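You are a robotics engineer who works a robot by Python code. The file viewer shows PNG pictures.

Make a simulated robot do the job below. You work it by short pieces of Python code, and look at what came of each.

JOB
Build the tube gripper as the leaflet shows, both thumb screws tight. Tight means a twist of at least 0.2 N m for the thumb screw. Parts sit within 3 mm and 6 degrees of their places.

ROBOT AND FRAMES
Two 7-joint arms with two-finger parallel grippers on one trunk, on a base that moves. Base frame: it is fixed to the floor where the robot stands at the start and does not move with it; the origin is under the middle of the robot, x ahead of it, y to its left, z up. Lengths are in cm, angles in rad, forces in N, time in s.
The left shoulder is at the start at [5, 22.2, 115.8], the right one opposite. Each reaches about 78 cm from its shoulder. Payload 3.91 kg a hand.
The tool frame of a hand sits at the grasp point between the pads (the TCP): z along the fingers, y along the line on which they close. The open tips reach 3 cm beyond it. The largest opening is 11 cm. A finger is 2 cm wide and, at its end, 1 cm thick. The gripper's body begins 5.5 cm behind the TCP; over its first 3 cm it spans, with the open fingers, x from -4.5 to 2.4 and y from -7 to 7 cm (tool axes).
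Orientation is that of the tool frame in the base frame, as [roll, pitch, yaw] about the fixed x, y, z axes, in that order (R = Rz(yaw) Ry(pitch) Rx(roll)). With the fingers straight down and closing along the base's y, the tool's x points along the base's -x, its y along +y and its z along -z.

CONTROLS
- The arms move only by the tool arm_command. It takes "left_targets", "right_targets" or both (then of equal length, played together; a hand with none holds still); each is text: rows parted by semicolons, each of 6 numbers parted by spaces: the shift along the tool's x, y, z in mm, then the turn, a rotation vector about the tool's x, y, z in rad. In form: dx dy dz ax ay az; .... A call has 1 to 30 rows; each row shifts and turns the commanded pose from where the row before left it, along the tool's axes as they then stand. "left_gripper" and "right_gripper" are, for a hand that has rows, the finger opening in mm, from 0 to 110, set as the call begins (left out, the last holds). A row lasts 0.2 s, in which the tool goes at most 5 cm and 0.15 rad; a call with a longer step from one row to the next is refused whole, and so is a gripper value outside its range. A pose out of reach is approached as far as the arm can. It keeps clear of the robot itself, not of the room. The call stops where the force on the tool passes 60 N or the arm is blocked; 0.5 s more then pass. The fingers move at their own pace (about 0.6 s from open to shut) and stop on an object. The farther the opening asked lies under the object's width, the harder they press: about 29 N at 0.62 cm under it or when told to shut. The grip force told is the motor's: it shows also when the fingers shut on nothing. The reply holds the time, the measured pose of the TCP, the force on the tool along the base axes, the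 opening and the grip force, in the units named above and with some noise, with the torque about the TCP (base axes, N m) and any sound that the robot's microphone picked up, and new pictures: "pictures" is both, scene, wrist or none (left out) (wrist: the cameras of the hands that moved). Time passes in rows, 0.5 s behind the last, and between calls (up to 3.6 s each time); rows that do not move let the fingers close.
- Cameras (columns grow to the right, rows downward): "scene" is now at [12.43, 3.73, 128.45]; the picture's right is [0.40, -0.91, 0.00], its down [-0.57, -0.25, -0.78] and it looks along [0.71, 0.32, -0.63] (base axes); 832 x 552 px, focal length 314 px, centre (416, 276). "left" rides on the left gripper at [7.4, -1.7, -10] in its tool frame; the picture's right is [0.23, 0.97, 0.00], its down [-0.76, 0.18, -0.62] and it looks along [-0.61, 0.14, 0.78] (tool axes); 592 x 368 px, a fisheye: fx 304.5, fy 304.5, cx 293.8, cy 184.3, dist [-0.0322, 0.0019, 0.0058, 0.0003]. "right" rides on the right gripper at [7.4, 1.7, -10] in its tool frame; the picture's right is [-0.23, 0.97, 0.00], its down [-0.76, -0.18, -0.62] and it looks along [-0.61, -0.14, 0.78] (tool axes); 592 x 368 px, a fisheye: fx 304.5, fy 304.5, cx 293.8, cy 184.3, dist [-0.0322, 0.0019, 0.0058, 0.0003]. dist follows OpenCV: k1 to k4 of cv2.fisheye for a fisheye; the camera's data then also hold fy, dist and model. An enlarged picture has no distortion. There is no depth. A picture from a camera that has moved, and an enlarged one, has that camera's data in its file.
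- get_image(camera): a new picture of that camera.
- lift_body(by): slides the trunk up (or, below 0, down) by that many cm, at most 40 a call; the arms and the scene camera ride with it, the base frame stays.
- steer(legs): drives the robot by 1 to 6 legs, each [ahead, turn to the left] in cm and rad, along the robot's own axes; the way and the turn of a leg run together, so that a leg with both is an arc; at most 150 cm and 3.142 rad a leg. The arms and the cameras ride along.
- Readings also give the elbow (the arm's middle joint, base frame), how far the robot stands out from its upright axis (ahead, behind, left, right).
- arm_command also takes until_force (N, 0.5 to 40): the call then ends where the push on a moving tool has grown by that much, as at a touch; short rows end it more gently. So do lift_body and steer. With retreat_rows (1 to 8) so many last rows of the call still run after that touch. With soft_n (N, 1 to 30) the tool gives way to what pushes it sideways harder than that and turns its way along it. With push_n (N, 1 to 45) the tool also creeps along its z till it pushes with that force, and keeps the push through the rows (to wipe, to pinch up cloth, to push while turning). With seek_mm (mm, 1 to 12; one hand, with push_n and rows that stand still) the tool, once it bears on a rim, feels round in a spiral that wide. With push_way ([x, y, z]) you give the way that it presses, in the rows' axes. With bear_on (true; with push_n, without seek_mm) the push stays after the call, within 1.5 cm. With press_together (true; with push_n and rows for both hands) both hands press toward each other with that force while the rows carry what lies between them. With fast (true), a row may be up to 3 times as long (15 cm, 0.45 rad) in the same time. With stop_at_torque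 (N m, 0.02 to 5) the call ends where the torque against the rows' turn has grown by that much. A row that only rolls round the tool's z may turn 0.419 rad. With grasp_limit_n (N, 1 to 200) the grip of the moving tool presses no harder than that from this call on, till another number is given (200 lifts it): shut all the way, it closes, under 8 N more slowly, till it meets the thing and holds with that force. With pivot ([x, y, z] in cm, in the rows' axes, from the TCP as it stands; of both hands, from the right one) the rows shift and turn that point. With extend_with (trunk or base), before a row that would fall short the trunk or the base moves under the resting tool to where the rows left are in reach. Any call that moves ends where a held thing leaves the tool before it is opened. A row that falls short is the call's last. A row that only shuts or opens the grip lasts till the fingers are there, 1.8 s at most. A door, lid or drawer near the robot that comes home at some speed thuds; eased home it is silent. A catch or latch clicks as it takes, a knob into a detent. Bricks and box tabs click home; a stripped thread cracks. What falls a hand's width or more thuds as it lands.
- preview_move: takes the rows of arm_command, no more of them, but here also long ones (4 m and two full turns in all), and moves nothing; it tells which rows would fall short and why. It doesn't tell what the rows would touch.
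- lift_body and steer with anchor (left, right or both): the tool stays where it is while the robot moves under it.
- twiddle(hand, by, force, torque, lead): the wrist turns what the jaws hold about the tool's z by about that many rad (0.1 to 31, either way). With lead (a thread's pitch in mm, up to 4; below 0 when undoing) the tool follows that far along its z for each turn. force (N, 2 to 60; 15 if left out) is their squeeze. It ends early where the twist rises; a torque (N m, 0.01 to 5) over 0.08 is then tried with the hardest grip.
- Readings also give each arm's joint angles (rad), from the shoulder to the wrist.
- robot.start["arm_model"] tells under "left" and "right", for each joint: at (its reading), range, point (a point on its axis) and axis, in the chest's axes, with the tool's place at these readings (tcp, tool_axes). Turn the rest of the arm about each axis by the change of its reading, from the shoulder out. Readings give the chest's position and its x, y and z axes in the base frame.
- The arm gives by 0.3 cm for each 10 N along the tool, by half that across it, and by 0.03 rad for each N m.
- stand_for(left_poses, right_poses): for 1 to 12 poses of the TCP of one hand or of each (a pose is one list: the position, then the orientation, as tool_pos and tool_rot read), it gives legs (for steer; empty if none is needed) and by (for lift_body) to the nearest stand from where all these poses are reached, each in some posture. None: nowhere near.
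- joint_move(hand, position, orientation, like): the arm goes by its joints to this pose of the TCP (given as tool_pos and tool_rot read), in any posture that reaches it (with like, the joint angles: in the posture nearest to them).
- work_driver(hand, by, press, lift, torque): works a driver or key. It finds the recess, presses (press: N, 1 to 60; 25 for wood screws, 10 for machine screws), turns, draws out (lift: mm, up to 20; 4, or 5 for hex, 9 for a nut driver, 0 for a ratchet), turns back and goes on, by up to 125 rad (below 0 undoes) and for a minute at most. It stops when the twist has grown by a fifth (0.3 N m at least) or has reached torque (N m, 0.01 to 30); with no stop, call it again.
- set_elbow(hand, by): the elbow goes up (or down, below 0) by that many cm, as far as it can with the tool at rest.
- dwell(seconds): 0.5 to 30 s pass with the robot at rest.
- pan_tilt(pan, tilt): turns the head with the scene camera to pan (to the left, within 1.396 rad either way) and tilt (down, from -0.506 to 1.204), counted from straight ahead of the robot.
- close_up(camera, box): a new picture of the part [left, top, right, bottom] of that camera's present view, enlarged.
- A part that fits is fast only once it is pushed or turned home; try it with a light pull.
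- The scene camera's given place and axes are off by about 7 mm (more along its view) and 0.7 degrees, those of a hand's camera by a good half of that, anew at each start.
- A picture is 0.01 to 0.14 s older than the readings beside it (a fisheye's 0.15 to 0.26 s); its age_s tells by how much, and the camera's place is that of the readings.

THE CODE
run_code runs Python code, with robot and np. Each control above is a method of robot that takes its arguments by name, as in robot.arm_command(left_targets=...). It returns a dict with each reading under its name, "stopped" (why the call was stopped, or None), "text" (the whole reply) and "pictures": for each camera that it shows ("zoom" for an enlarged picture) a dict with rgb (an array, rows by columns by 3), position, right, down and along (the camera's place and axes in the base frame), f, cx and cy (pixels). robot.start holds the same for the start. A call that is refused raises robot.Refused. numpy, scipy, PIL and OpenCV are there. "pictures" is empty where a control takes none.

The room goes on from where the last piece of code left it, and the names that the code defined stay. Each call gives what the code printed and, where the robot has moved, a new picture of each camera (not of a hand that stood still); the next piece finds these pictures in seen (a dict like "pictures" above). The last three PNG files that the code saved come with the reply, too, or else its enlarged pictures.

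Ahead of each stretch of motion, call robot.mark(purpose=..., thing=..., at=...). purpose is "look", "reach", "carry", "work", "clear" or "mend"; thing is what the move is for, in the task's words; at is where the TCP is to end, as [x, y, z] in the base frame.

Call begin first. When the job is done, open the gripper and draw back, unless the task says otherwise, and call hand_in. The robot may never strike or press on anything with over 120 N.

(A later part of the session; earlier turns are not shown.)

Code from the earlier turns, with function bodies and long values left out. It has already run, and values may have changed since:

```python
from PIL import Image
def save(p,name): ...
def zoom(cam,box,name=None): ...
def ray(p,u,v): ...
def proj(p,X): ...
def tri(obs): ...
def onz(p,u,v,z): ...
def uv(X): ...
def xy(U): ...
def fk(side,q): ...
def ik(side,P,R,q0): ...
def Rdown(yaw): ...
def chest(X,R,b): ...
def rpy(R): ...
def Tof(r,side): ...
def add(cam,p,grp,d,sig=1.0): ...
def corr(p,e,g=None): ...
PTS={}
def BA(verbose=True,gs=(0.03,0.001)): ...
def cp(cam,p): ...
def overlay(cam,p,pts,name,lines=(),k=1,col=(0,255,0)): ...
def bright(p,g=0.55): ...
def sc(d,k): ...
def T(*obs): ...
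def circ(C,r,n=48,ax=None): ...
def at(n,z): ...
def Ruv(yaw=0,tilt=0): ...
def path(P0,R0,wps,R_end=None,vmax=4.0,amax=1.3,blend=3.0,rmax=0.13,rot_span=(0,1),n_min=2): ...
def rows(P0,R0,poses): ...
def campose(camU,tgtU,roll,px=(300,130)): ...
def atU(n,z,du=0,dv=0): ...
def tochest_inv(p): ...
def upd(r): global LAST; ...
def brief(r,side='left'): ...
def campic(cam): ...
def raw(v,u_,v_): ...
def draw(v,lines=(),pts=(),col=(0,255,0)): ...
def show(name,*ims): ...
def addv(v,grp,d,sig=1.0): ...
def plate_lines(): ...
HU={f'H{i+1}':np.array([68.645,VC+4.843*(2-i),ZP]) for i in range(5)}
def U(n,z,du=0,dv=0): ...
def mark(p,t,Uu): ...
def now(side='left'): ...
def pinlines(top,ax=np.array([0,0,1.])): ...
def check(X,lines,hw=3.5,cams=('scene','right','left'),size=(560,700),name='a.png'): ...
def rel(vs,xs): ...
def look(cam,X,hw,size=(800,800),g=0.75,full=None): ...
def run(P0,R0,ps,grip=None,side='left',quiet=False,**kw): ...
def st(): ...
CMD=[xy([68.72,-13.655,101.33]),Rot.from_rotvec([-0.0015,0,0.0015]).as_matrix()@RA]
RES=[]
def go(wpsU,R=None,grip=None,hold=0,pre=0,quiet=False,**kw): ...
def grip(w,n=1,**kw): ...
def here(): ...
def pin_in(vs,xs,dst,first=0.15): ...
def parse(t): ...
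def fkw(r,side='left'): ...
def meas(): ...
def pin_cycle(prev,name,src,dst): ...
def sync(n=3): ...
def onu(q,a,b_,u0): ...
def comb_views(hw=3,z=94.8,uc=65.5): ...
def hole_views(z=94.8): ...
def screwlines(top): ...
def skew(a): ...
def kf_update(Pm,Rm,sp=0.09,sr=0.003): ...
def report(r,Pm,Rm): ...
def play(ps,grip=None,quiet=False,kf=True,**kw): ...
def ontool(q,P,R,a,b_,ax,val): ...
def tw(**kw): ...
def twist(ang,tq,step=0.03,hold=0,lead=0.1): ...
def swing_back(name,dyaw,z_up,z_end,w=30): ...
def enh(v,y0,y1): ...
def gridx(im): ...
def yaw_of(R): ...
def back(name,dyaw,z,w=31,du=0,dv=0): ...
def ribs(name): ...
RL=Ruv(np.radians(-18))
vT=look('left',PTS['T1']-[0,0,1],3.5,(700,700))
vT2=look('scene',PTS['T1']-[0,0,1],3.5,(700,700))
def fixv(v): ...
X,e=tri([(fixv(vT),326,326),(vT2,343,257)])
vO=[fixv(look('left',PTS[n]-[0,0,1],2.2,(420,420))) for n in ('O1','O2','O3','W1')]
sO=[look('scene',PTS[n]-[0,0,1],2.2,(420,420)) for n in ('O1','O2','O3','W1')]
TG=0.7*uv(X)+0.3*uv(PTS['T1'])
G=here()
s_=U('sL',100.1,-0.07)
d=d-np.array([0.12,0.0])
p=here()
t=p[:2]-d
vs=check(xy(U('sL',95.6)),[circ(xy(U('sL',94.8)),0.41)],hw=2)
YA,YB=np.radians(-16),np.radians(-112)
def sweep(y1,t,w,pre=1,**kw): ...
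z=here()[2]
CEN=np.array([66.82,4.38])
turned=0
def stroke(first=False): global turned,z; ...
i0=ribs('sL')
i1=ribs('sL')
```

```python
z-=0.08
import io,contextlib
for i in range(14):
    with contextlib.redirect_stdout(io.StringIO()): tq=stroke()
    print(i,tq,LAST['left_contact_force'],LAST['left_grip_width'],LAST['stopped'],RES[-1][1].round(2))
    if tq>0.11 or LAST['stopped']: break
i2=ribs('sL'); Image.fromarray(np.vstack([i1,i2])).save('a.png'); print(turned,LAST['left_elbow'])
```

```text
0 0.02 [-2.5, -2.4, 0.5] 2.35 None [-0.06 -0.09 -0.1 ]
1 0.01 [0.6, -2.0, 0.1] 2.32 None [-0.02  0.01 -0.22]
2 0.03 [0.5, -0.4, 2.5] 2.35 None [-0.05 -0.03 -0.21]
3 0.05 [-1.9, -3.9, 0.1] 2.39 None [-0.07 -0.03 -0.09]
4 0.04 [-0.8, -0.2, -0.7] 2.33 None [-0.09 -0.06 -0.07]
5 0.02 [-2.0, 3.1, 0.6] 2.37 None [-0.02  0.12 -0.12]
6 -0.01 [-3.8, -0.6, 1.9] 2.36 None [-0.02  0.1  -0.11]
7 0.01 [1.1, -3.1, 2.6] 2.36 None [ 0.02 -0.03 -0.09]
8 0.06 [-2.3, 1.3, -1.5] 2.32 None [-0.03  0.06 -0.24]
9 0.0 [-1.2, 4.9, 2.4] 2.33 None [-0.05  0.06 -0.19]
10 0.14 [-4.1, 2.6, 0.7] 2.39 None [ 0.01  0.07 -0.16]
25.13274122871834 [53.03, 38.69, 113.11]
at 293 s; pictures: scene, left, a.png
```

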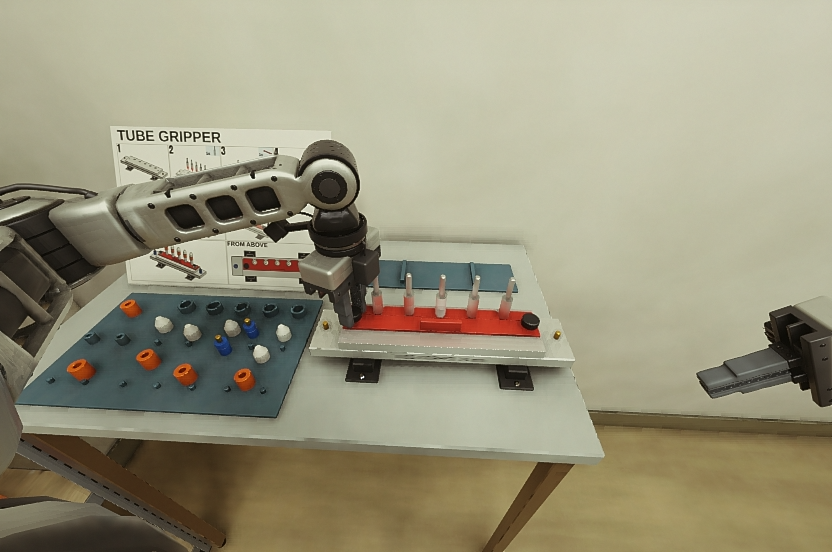

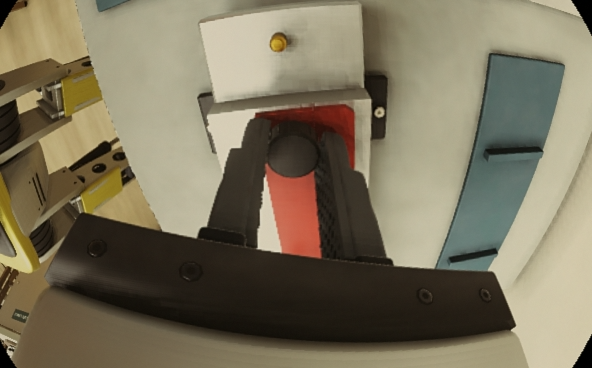

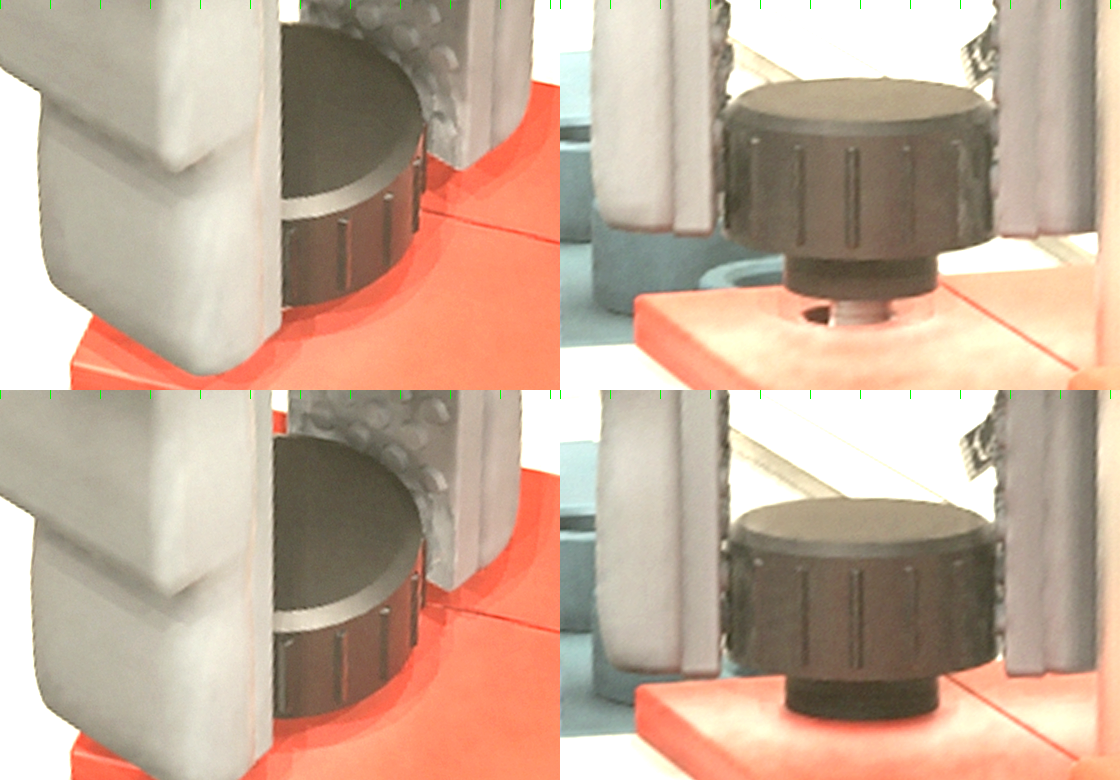

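```python
sweep(YA-0.05,xy([*CEN,z+0.05]),31,kf=False)
i0=ribs('sL')
r=tw(by=1.4,force=60,torque=0.3,lead=1.0); print(r['text'].split('head pan')[1], r['stopped'])
i1=ribs('sL'); Image.fromarray(np.vstack([i0,i1])).save('a.png')
```

```text
t 295.3 cmd [66.82  4.38 98.39] yaw -18.8 res [ 0.02  0.09 -0.17] [ 0.002 -0.002  0.001] F [-0.5 -0.2  0.7] M [-0.04, -0.03, -0.03] w 3.05 g 0.0 []
t 310.8 cmd [66.82  4.38 98.2 ] yaw -35.0 res [-0.05  0.08  0.  ] [ 0.    -0.001 -0.   ] F [0.3 0.4 0.1] M [0.0, 0.0, 0.01] w 3.76 g 0.0 ['fingers rolled: 0.82', 'strokes: 2', 'stopped: the twist at the wrist rose to the torque asked for']
, tilt: [0.417, 0.677]
fingers rolled: 0.82
strokes: 2
stopped: the twist at the wrist rose to the torque asked for the twist at the wrist rose to the torque asked for
at 311 s; pictures: scene, left, a.png
```

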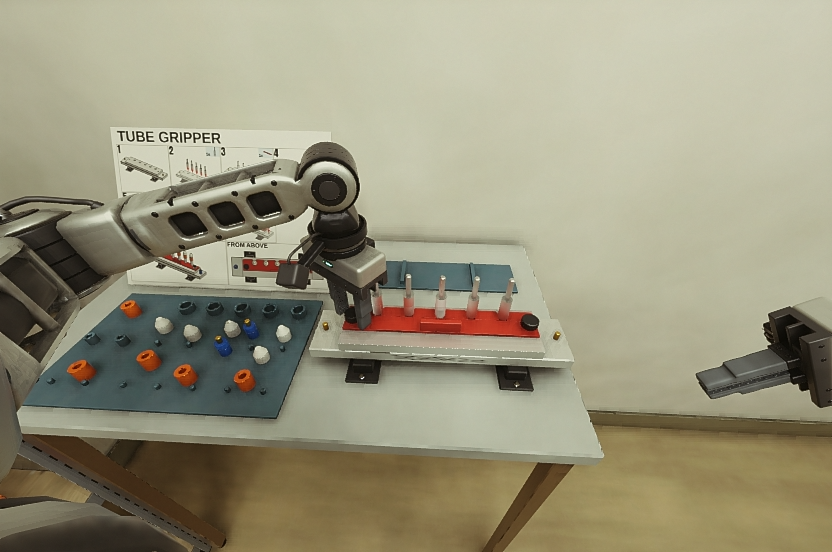

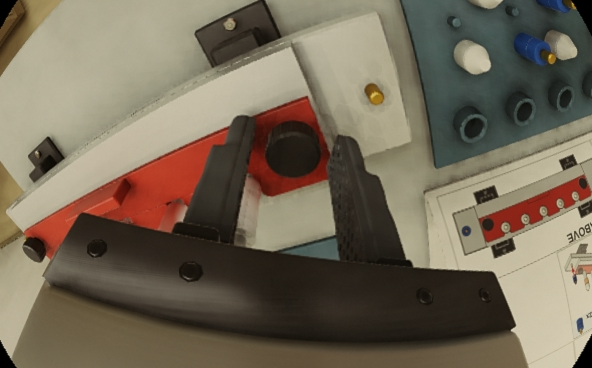

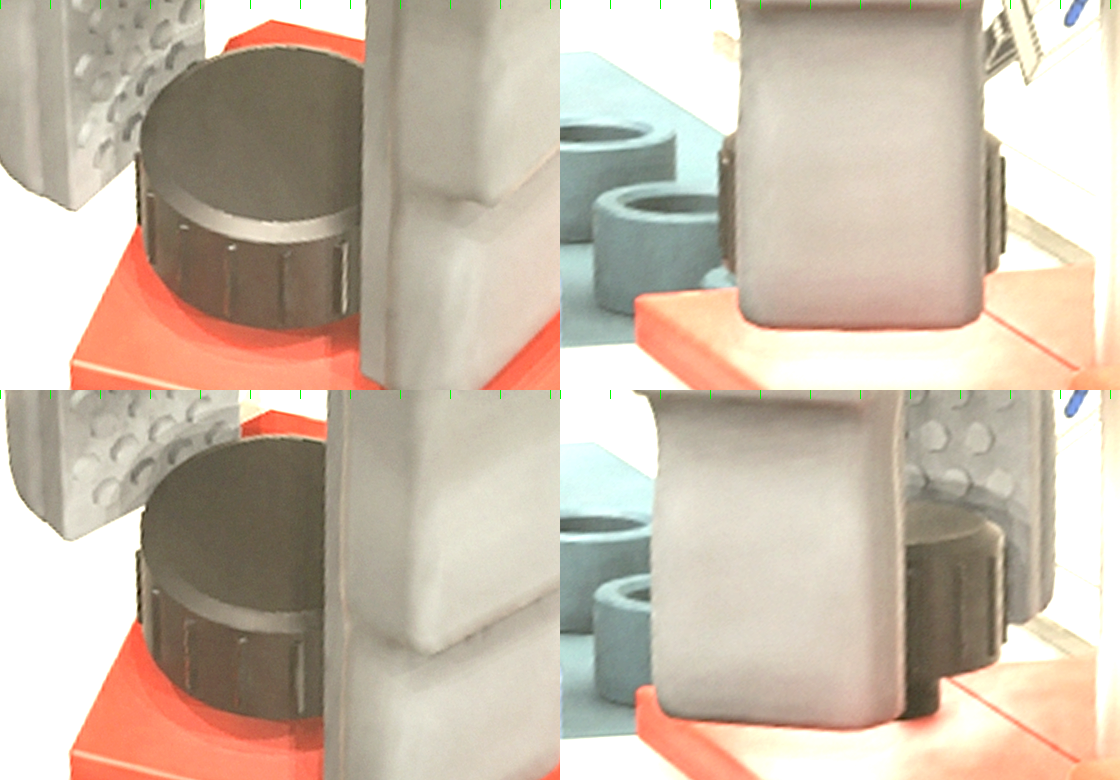

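```python
for n,a,b_,v,s_ in zip(('O1','O2','O3','W1'),((199,170),(222,195),(223,167),(218,166)),((206,125),(204,128),(206,132),(208,132)),vO,sO):
    X,e=tri([(v,*a),(s_,*b_)]); print(n,uv(X),uv(PTS[n]),e); HU[n]=(uv(X)+uv(PTS[n]))/2
for n in ('O4','O5','W2','W3','W4','W5','B1','B2'): HU[n]=uv(PTS[n]); print(n,HU[n])
ZG=92.7
def fetch(prev,name,src,zg,w=34,zup=107,R=None,Rg=None,opened=False):
    p=here()
    if not opened: mark('clear',prev,[p[0],p[1],zup]); grip(w)
    mark('reach',name,U(src,zg))
    mid=[[p[0]-0.5,7.5,zup]] if p[1]<3 else []
    go([[p[0],p[1],zup]]+mid+[U(src,100.5),U(src,zg)],R=Rg,grip=w,blend=[1.8]+[5]*len(mid)+[4],vmax=4.6,amax=0.7,rot_span=(0.2,0.75))
    if LAST['stopped'] or np.abs(RES[-1][1][:2]).max()>0.35: raise RuntimeError('check')
def bring(name,dst,zh,zend,lo,hi,R=None,zup=None):
    grip(0); G=here()
    if not lo<LAST['left_grip_width']<hi: raise RuntimeError('grip')
    zup=zup or zh+1.6; t=U(dst,zh)
    mark('carry',name,U(dst,zend))
    mid=[[t[0]-1,8,zup]] if t[1]<0 else []
    go([[G[0],G[1],101 if mid else 103]]+mid+[[t[0],t[1],zup],t],R=R,blend=[4]+[5]*len(mid)+[1.5],vmax=4.2,amax=0.55,hold=1,rot_span=(0.15,0.8))
fetch('second thumb screw','first sleeve','O5',ZG,zup=107,opened=True)
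vg=look('left',xy(U('O5',90.3)),3,(600,600)); show('b.png',draw(vg,[circ(xy(U('O5',91.02)),1.07)]))
bring('first sleeve onto its pin','H5',107.1,102.85,1.9,2.25)
vs=check(xy(U('H5',103)),[circ(xy(U('H5',102.55)),0.28)],hw=2.2)
```

```text
O1 [71.613 46.323 91.016] [71.653 46.186 91.125] [0.1, 0.1]
O2 [58.947 44.012 91.009] [59.052 43.95  90.994] [0.06, 0.06]
O3 [61.27  35.515 90.958] [61.362 35.428 91.005] [0.09, 0.09]
W1 [68.386 38.208 91.305] [68.472 38.173 91.389] [0.1, 0.1]
O4 [59.06  28.166 91.105]
O5 [58.75  19.191 91.014]
W2 [67.045 32.257 91.391]
W3 [68.372 26.13  91.374]
W4 [63.463 18.947 91.351]
W5 [67.836 17.06  91.354]
B1 [64.33  25.36  92.325]
B2 [67.993 22.516 92.303]
t 314.3 cmd [58.75 19.19 92.7 ] yaw 0.0 res [-0.14  0.02 -0.14] [-0.001 -0.006  0.001] F [ 0.   0.1 -0.5] M [-0.01, 0.01, -0.01] w 3.47 g 0.1 []
t 314.9 cmd [58.65 19.2  92.58] yaw 0.0 res [-0.03 -0.01 -0.02] [-0.001 -0.002 -0.   ] F [ 0.1  1.2 -0.5] M [-0.02, -0.01, 0.01] w 1.91 g 28.7 []
t 319.2 cmd [ 68.64 -18.5  107.1 ] yaw 0.0 res [ 0.23  0.09 -0.31] [0.001 0.004 0.001] F [0.  0.2 0.4] M [0.0, -0.02, -0.01] w 1.91 g 29.1 []
at 319 s; pictures: scene, left, b.png, a.png
```

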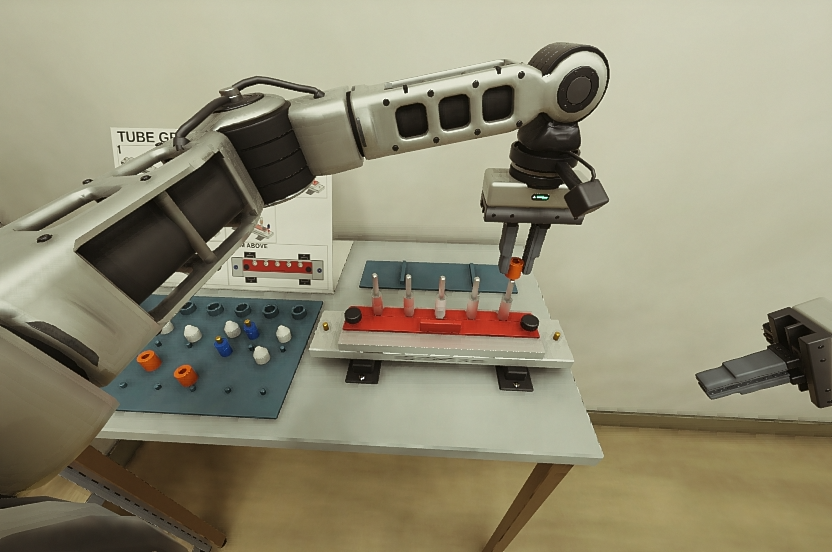

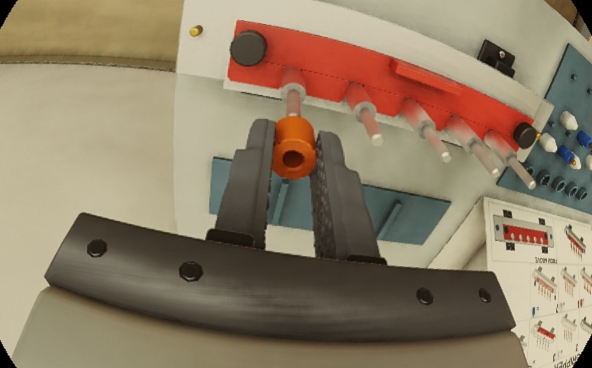

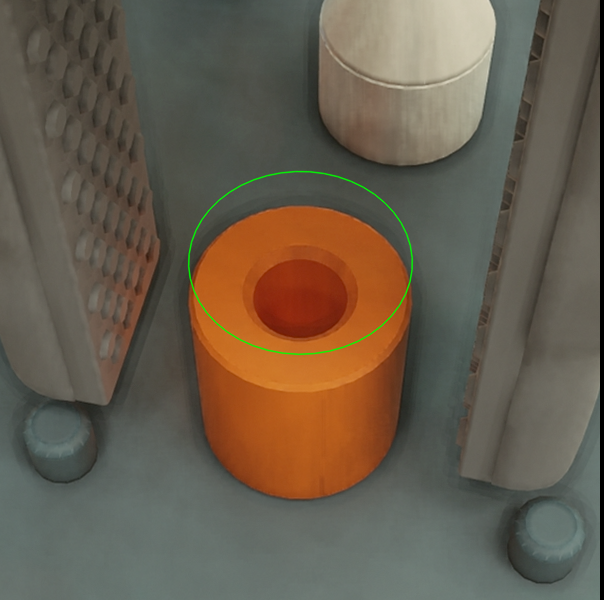

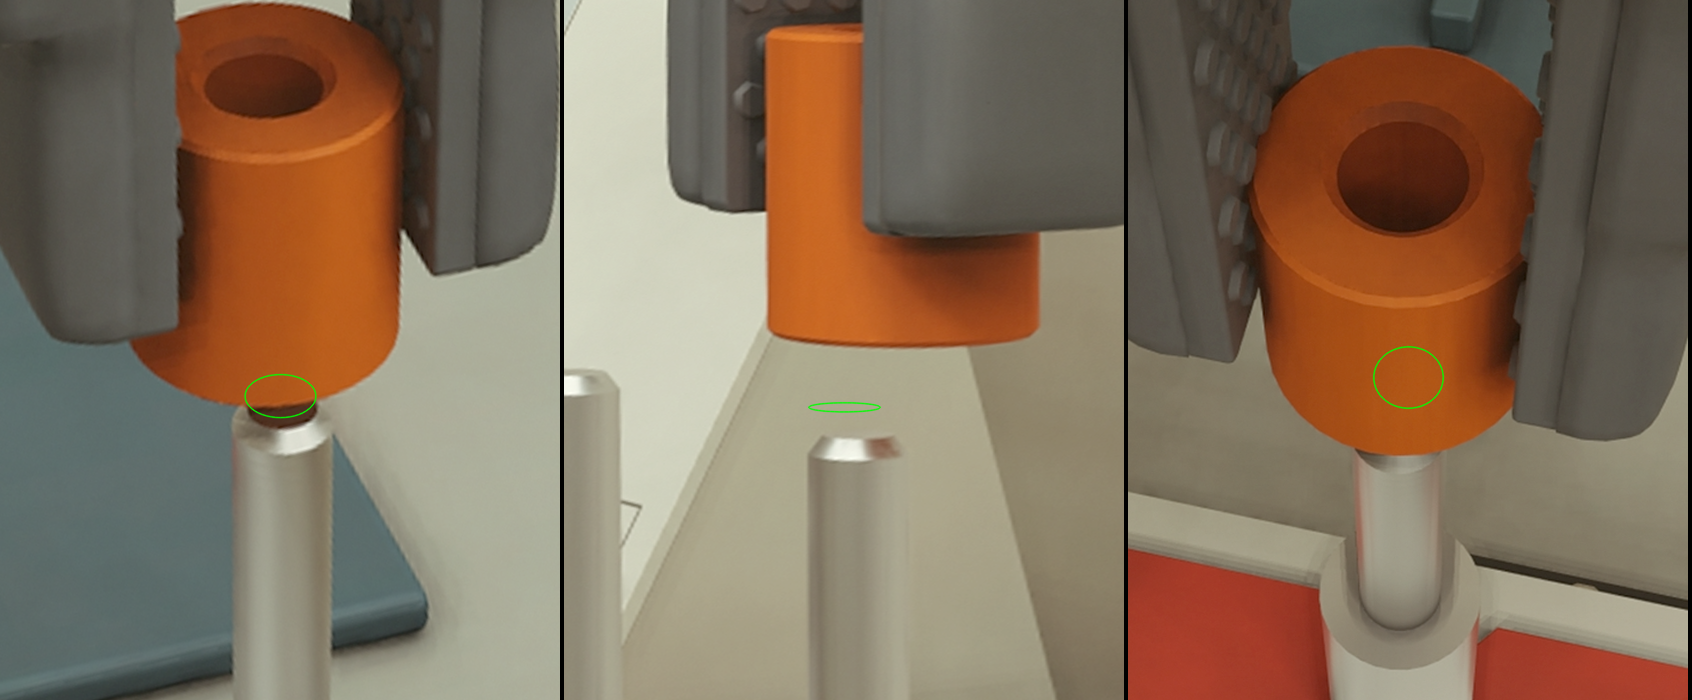

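```python
def put(vs,xs,dst,zend,first=0.2,force=5,k=1.0,vmax=0.5,R=None,zlook=None,hw=2.6):
    d=rel(vs,xs); print('offset',d)
    p=here(); t=p[:2]-k*d
    go([[*t,p[2]-first],[*t,zend]],R=R,vmax=vmax,amax=0.17,blend=0.05,until_force=force)
    return check(xy(U(dst,zlook)),[],hw=hw)
vs=put(vs,[(263,282),(903,858),(1398,1399)],'H5',102.2,first=0.15,k=0.95,zlook=100)
```

```text
offset [0.417 0.052]
t 322.1 cmd [ 68.38 -18.53 102.2 ] yaw 0.0 res [0.09 0.08 0.35] [0.001 0.005 0.   ] F [-1.  -0.4  4.1] M [-0.02, 0.07, -0.02] w 1.91 g 29.4 []
at 322 s; pictures: scene, left, a.png
```

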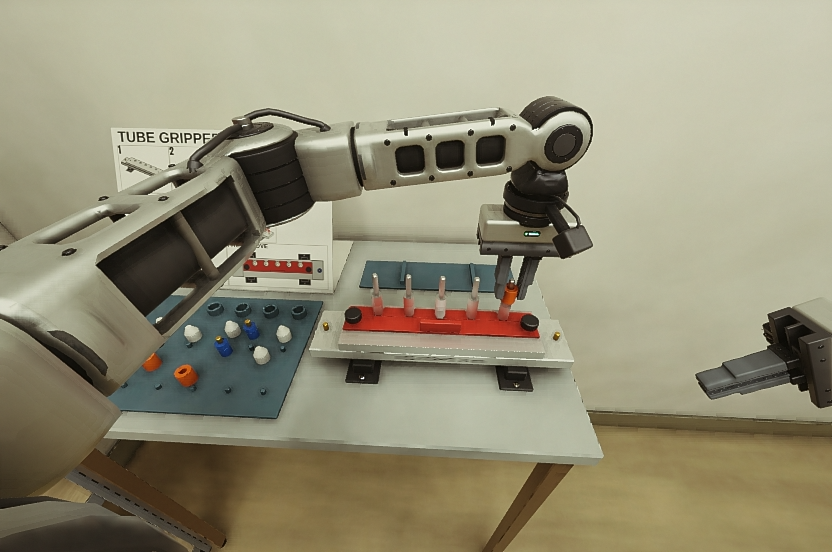

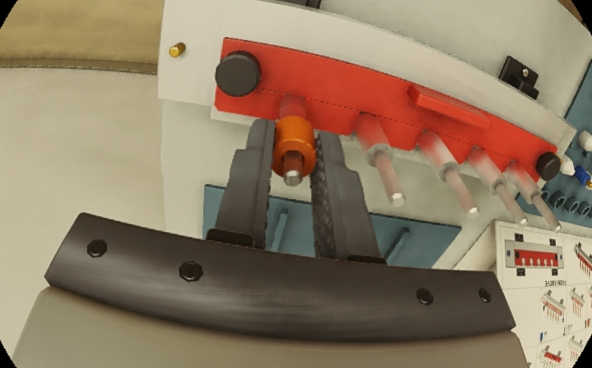

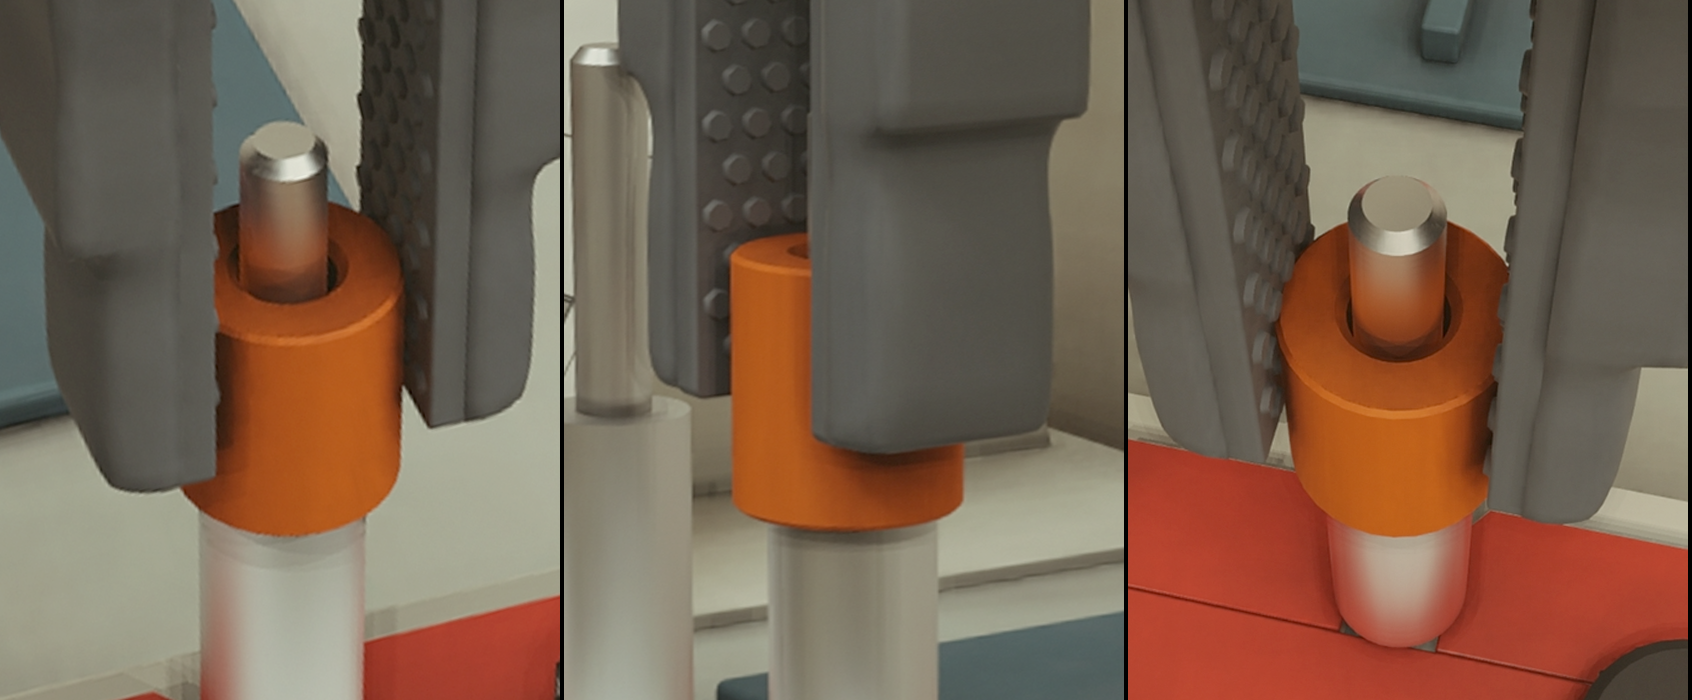

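```python
kf_update.__defaults__=(0.15,0.006)
def bring(name,dst,zh,zend,lo,hi,R=None,zup=None,du=0,dv=0):
    grip(0,kf=False); G=here()
    if not lo<LAST['left_grip_width']<hi: raise RuntimeError('grip')
    zup=zup or zh+1.6; t=U(dst,zh,du,dv)
    mark('carry',name,U(dst,zend))
    mid=[[t[0]-1,8,zup]] if t[1]<0 else []
    go([[G[0],G[1],101 if mid else 103]]+mid+[[t[0],t[1],zup],t],R=R,blend=[4]+[5]*len(mid)+[1.5],vmax=4.2,amax=0.55,hold=1,rot_span=(0.15,0.8))
def sleeve(prev,name,src,dst):
    fetch(prev,name,src,ZG)
    bring(name+' onto its pin',dst,107.0,102.6,1.8,2.25,du=-0.05)
    return check(xy(U(dst,103)),[circ(xy(U(dst,102.55)),0.28)],hw=2.2)
vs=sleeve('first sleeve','second sleeve','O4','H4')
```

```text
t 322.6 cmd [ 68.38 -18.53 102.2 ] yaw -0.0 res [0.19 0.13 0.08] [ 0.     0.006 -0.001] F [ 0.4 -0.2  1.1] M [-0.02, 0.01, 0.0] w 3.42 g 0.1 []
t 327.1 cmd [59.06 28.17 92.7 ] yaw -0.1 res [-0.12 -0.01  0.07] [-0.     0.004 -0.001] F [-0.  -0.2  0.4] M [-0.02, 0.0, 0.02] w 3.42 g 0.0 []
t 327.6 cmd [59.04 28.17 92.71] yaw -0.1 res [-0.09 -0.01  0.07] [ 0.001  0.004 -0.001] F [-0.3  0.3  0.6] M [0.0, 0.0, -0.02] w 2.05 g 28.6 []
t 332.1 cmd [ 68.6  -13.65 107.  ] yaw -0.0 res [ 0.21 -0.04  0.09] [ 0.001  0.005 -0.   ] F [-0.3  0.4  0.6] M [0.01, 0.01, 0.06] w 2.05 g 28.9 []
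at 332 s; pictures: scene, left, a.png
```

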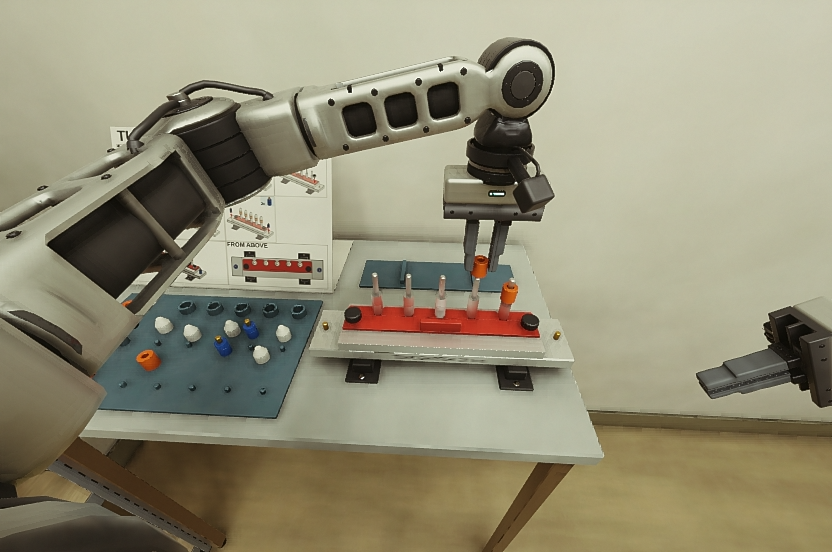

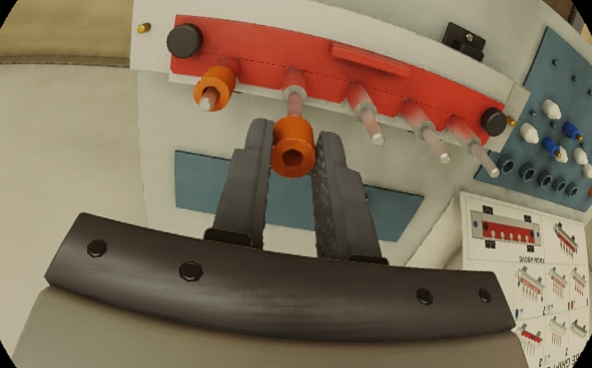

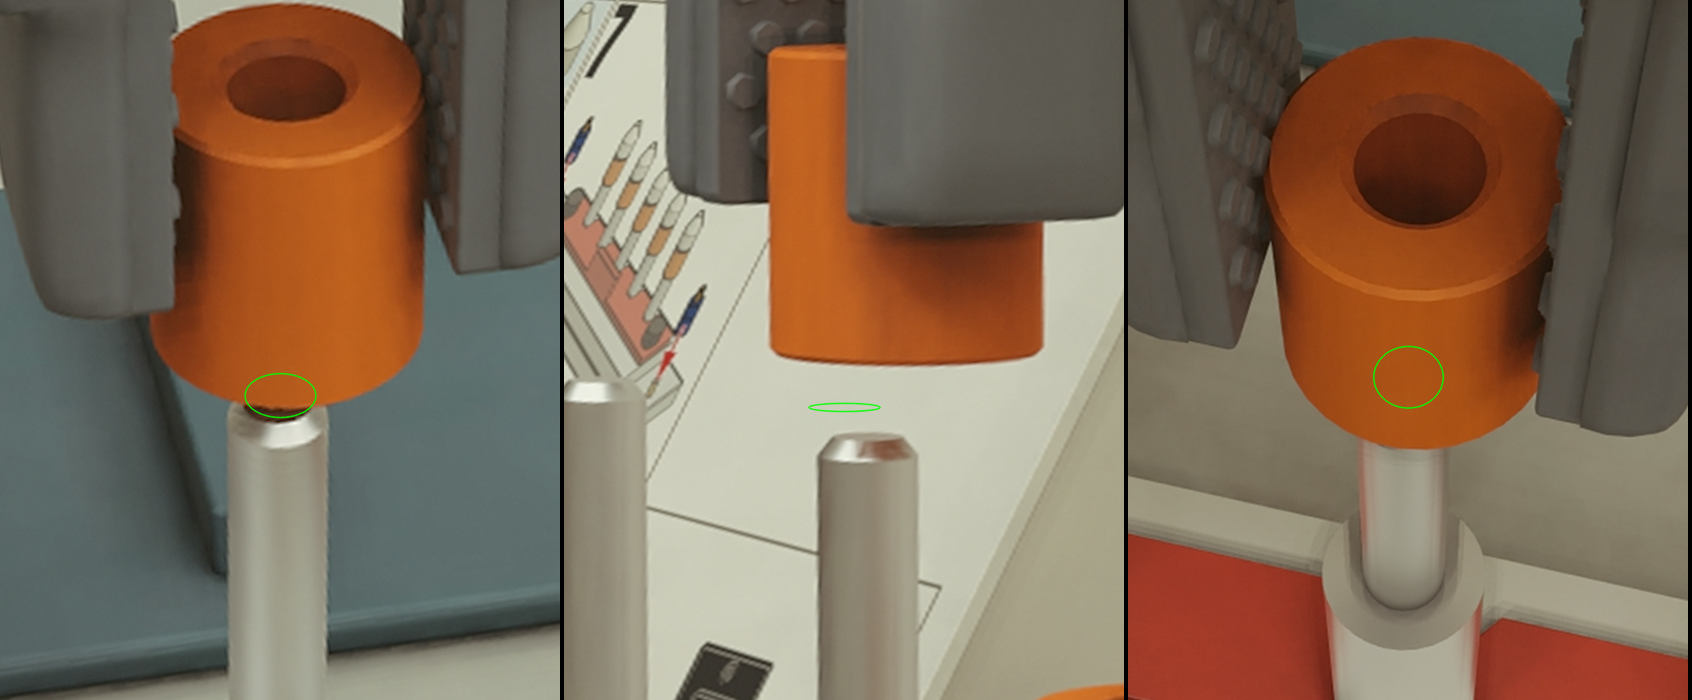

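```python
vs=put(vs,[(287,278),(907,867),(1418,1403)],'H4',102.1,first=0.15,k=0.95,zlook=100)
```

```text
offset [ 0.284 -0.097]
t 335.2 cmd [ 68.36 -13.56 102.78] yaw -0.0 res [0.08 0.06 0.  ] [-0.002 -0.001 -0.001] F [ 0.2 -0.3  0.6] M [0.02, 0.0, -0.02] w 2.05 g 29.4 ['stopped in row 13 (left hand): the force on the tool changed by as muc']
at 335 s; pictures: scene, left, a.png
```

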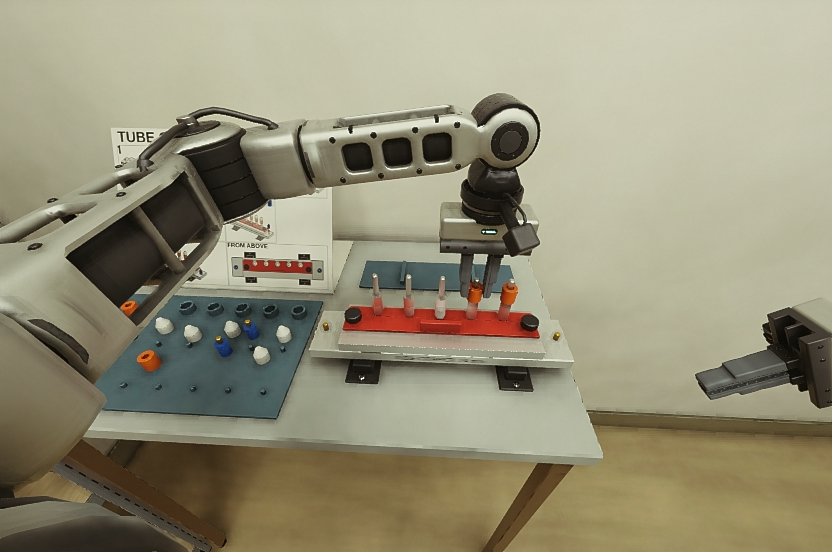

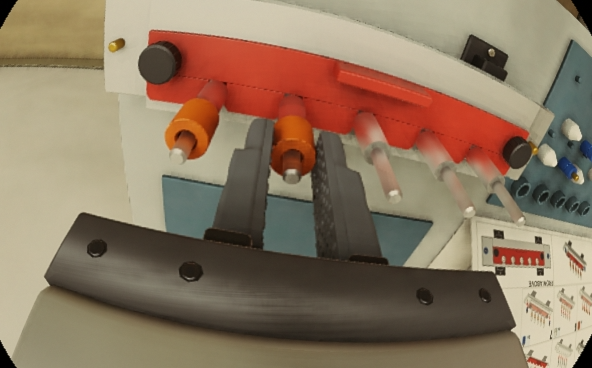

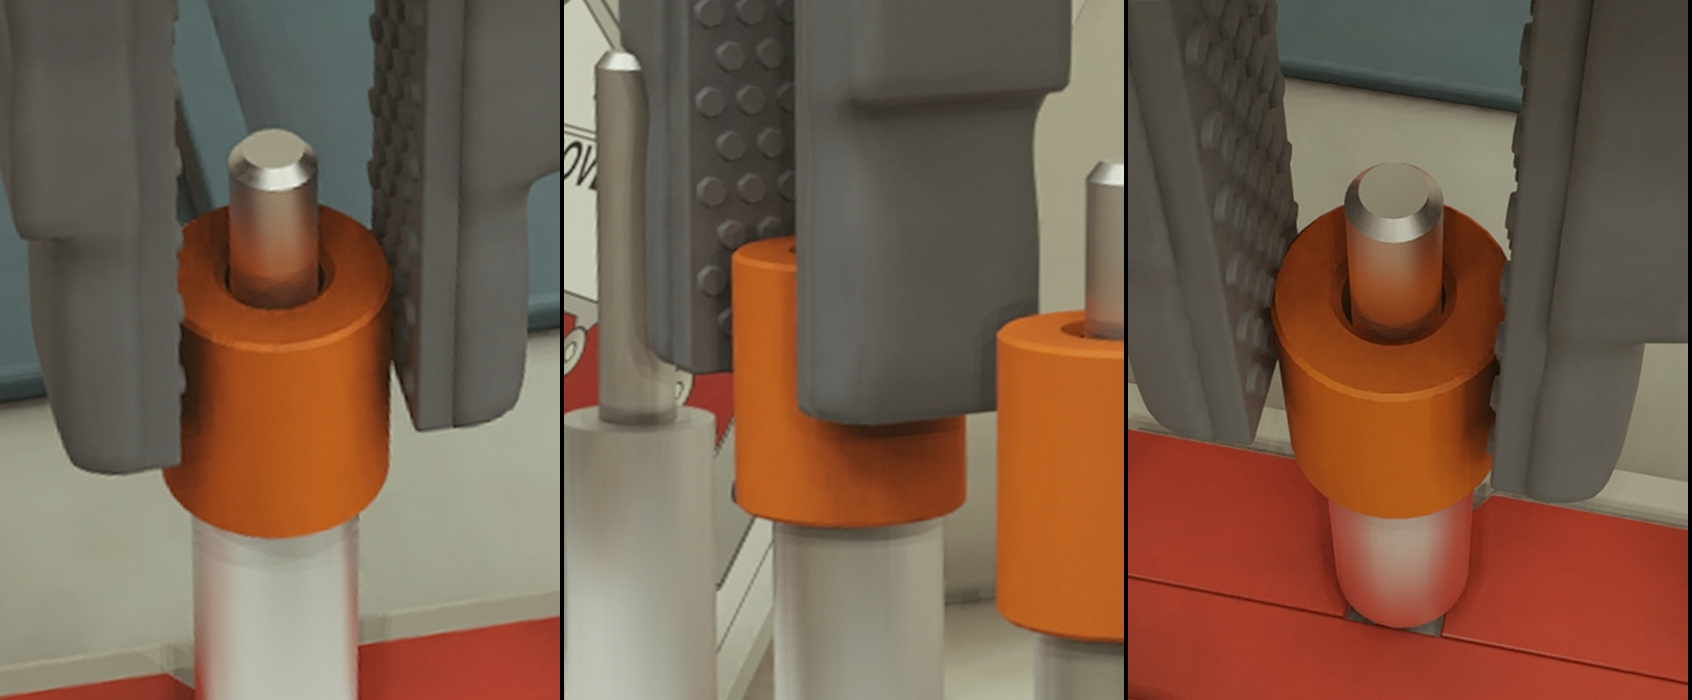

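```python
def sleeve(prev,name,src,dst,du=-0.2):
    fetch(prev,name,src,ZG)
    bring(name+' onto its pin',dst,107.0,102.7,1.8,2.25,du=du)
    return check(xy(U(dst,103)),[circ(xy(U(dst,102.55)),0.28)],hw=2.2)
vs=sleeve('second sleeve','third sleeve','O3','H3')
```

```text
t 335.7 cmd [ 68.36 -13.56 102.78] yaw 0.0 res [ 0.09  0.07 -0.01] [-0.002 -0.001  0.   ] F [ 0.4  0.5 -0.5] M [0.0, 0.0, -0.01] w 3.43 g 0.1 []
t 340.1 cmd [61.32 35.47 92.7 ] yaw 0.0 res [-0.12  0.06 -0.01] [-0.002  0.     0.   ] F [ 0.5 -0.9  0.8] M [0.01, 0.02, 0.02] w 3.43 g 0.1 []
t 340.7 cmd [61.26 35.48 92.69] yaw -0.0 res [-0.09  0.06  0.01] [-0.002  0.    -0.001] F [-0.2  0.2 -0.3] M [0.01, -0.02, -0.05] w 2.05 g 29.1 []
t 345.2 cmd [ 68.44  -8.81 107.  ] yaw -0.0 res [-0.03  0.04 -0.13] [-0.001 -0.    -0.001] F [ 0.8  0.3 -1.2] M [0.02, -0.01, 0.02] w 2.05 g 29.5 []
at 345 s; pictures: scene, left, a.png
```

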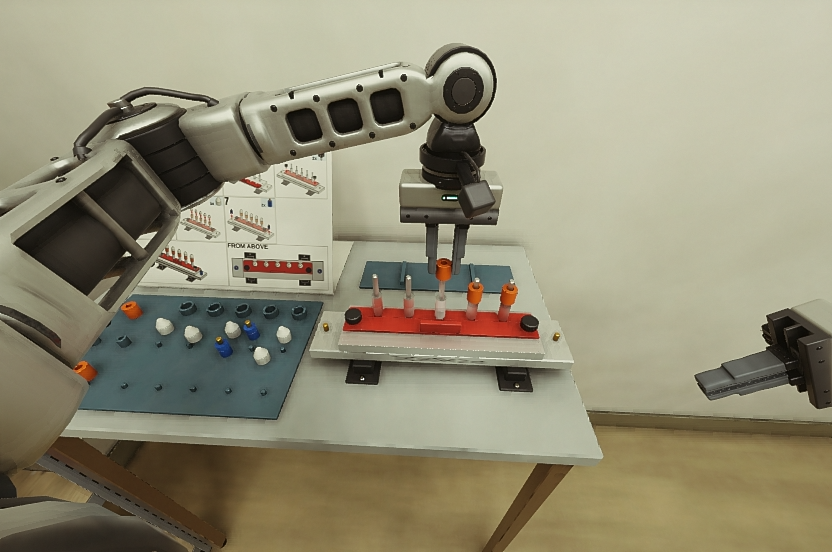

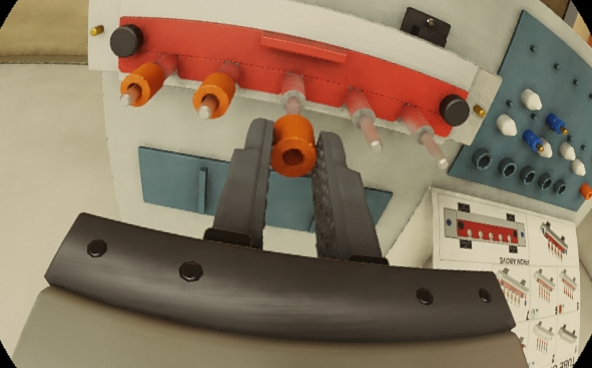

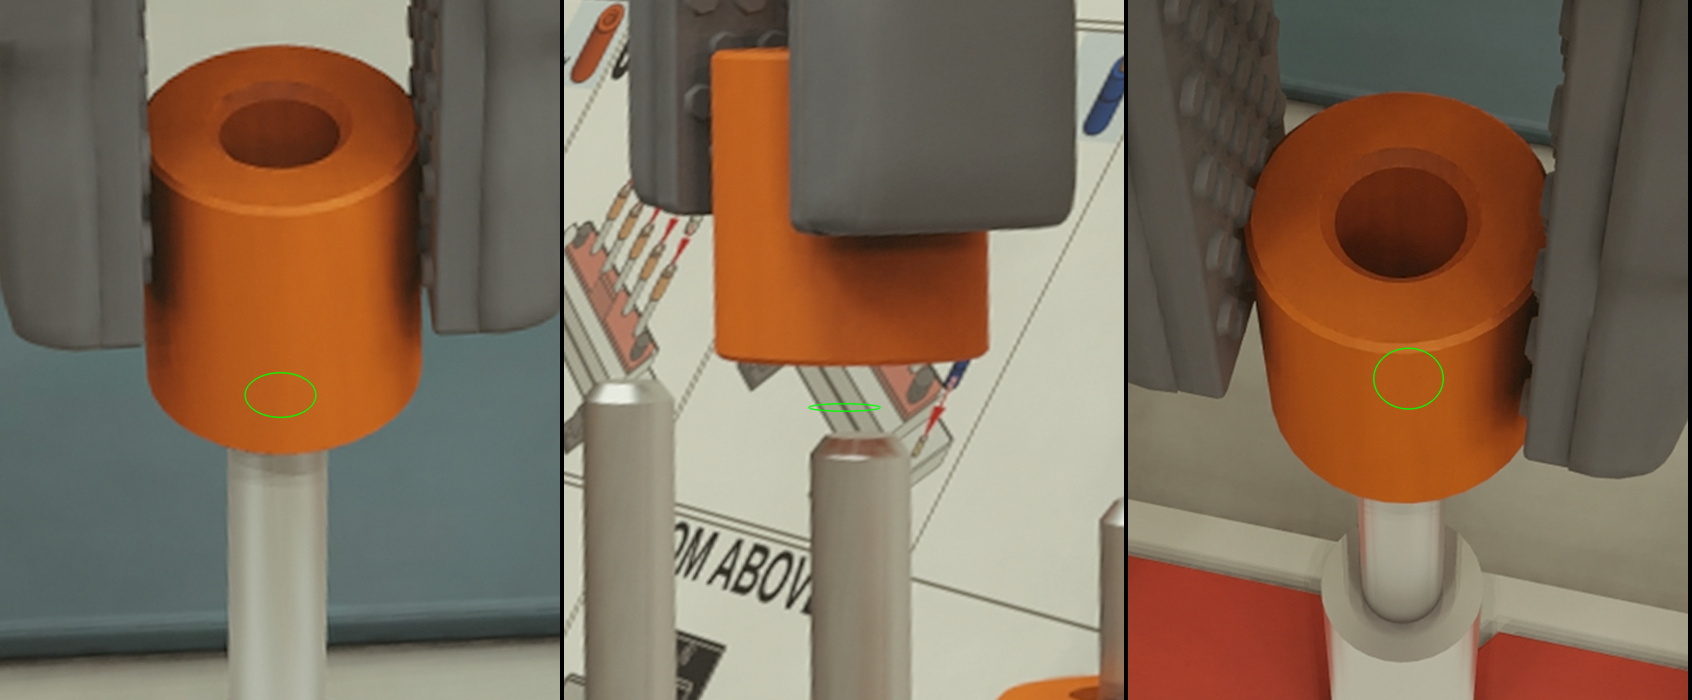

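```python
vs=put(vs,[(283,278),(852,860),(1402,1401)],'H3',102.1,first=0.4,zlook=100)
show('b.png',*[draw(v) for v in vs])
assert 102.3<here()[2]+RES[-1][1][2]<103.0
vs=sleeve('third sleeve','fourth sleeve','O2','H2',-0.12)
```

```text
offset [-0.085 -0.031]
t 348.4 cmd [ 68.52  -8.77 102.61] yaw -0.0 res [ 0.04 -0.06  0.  ] [-0.002 -0.001 -0.   ] F [ 0.2 -0.7  0.8] M [0.02, -0.01, 0.0] w 2.06 g 29.4 ['stopped in row 13 (left hand): the force on the tool changed by as muc']
t 348.9 cmd [ 68.52  -8.77 102.61] yaw -0.0 res [ 0.06 -0.16  0.06] [-0.001 -0.    -0.001] F [-0.3  0.8 -0.1] M [0.02, 0.02, 0.0] w 3.43 g 0.1 []
t 353.5 cmd [59.   43.98 92.7 ] yaw 0.0 res [-0.01  0.01 -0.12] [-0. -0.  0.] F [-1.2  0.7 -0.9] M [0.0, -0.01, -0.04] w 3.43 g 0.0 []
t 354.1 cmd [58.99 43.98 92.63] yaw 0.0 res [-0.01  0.02 -0.05] [ 0.001 -0.     0.   ] F [ 0.3 -0.4  0.2] M [-0.03, 0.0, 0.01] w 1.96 g 29.0 []
t 358.9 cmd [ 68.52  -3.97 107.  ] yaw 0.0 res [-0.07 -0.09 -0.03] [-0.001  0.     0.001] F [0.2 0.2 0.3] M [0.02, 0.03, -0.01] w 1.95 g 29.0 []
at 359 s; pictures: scene, left, b.png, a.png
```

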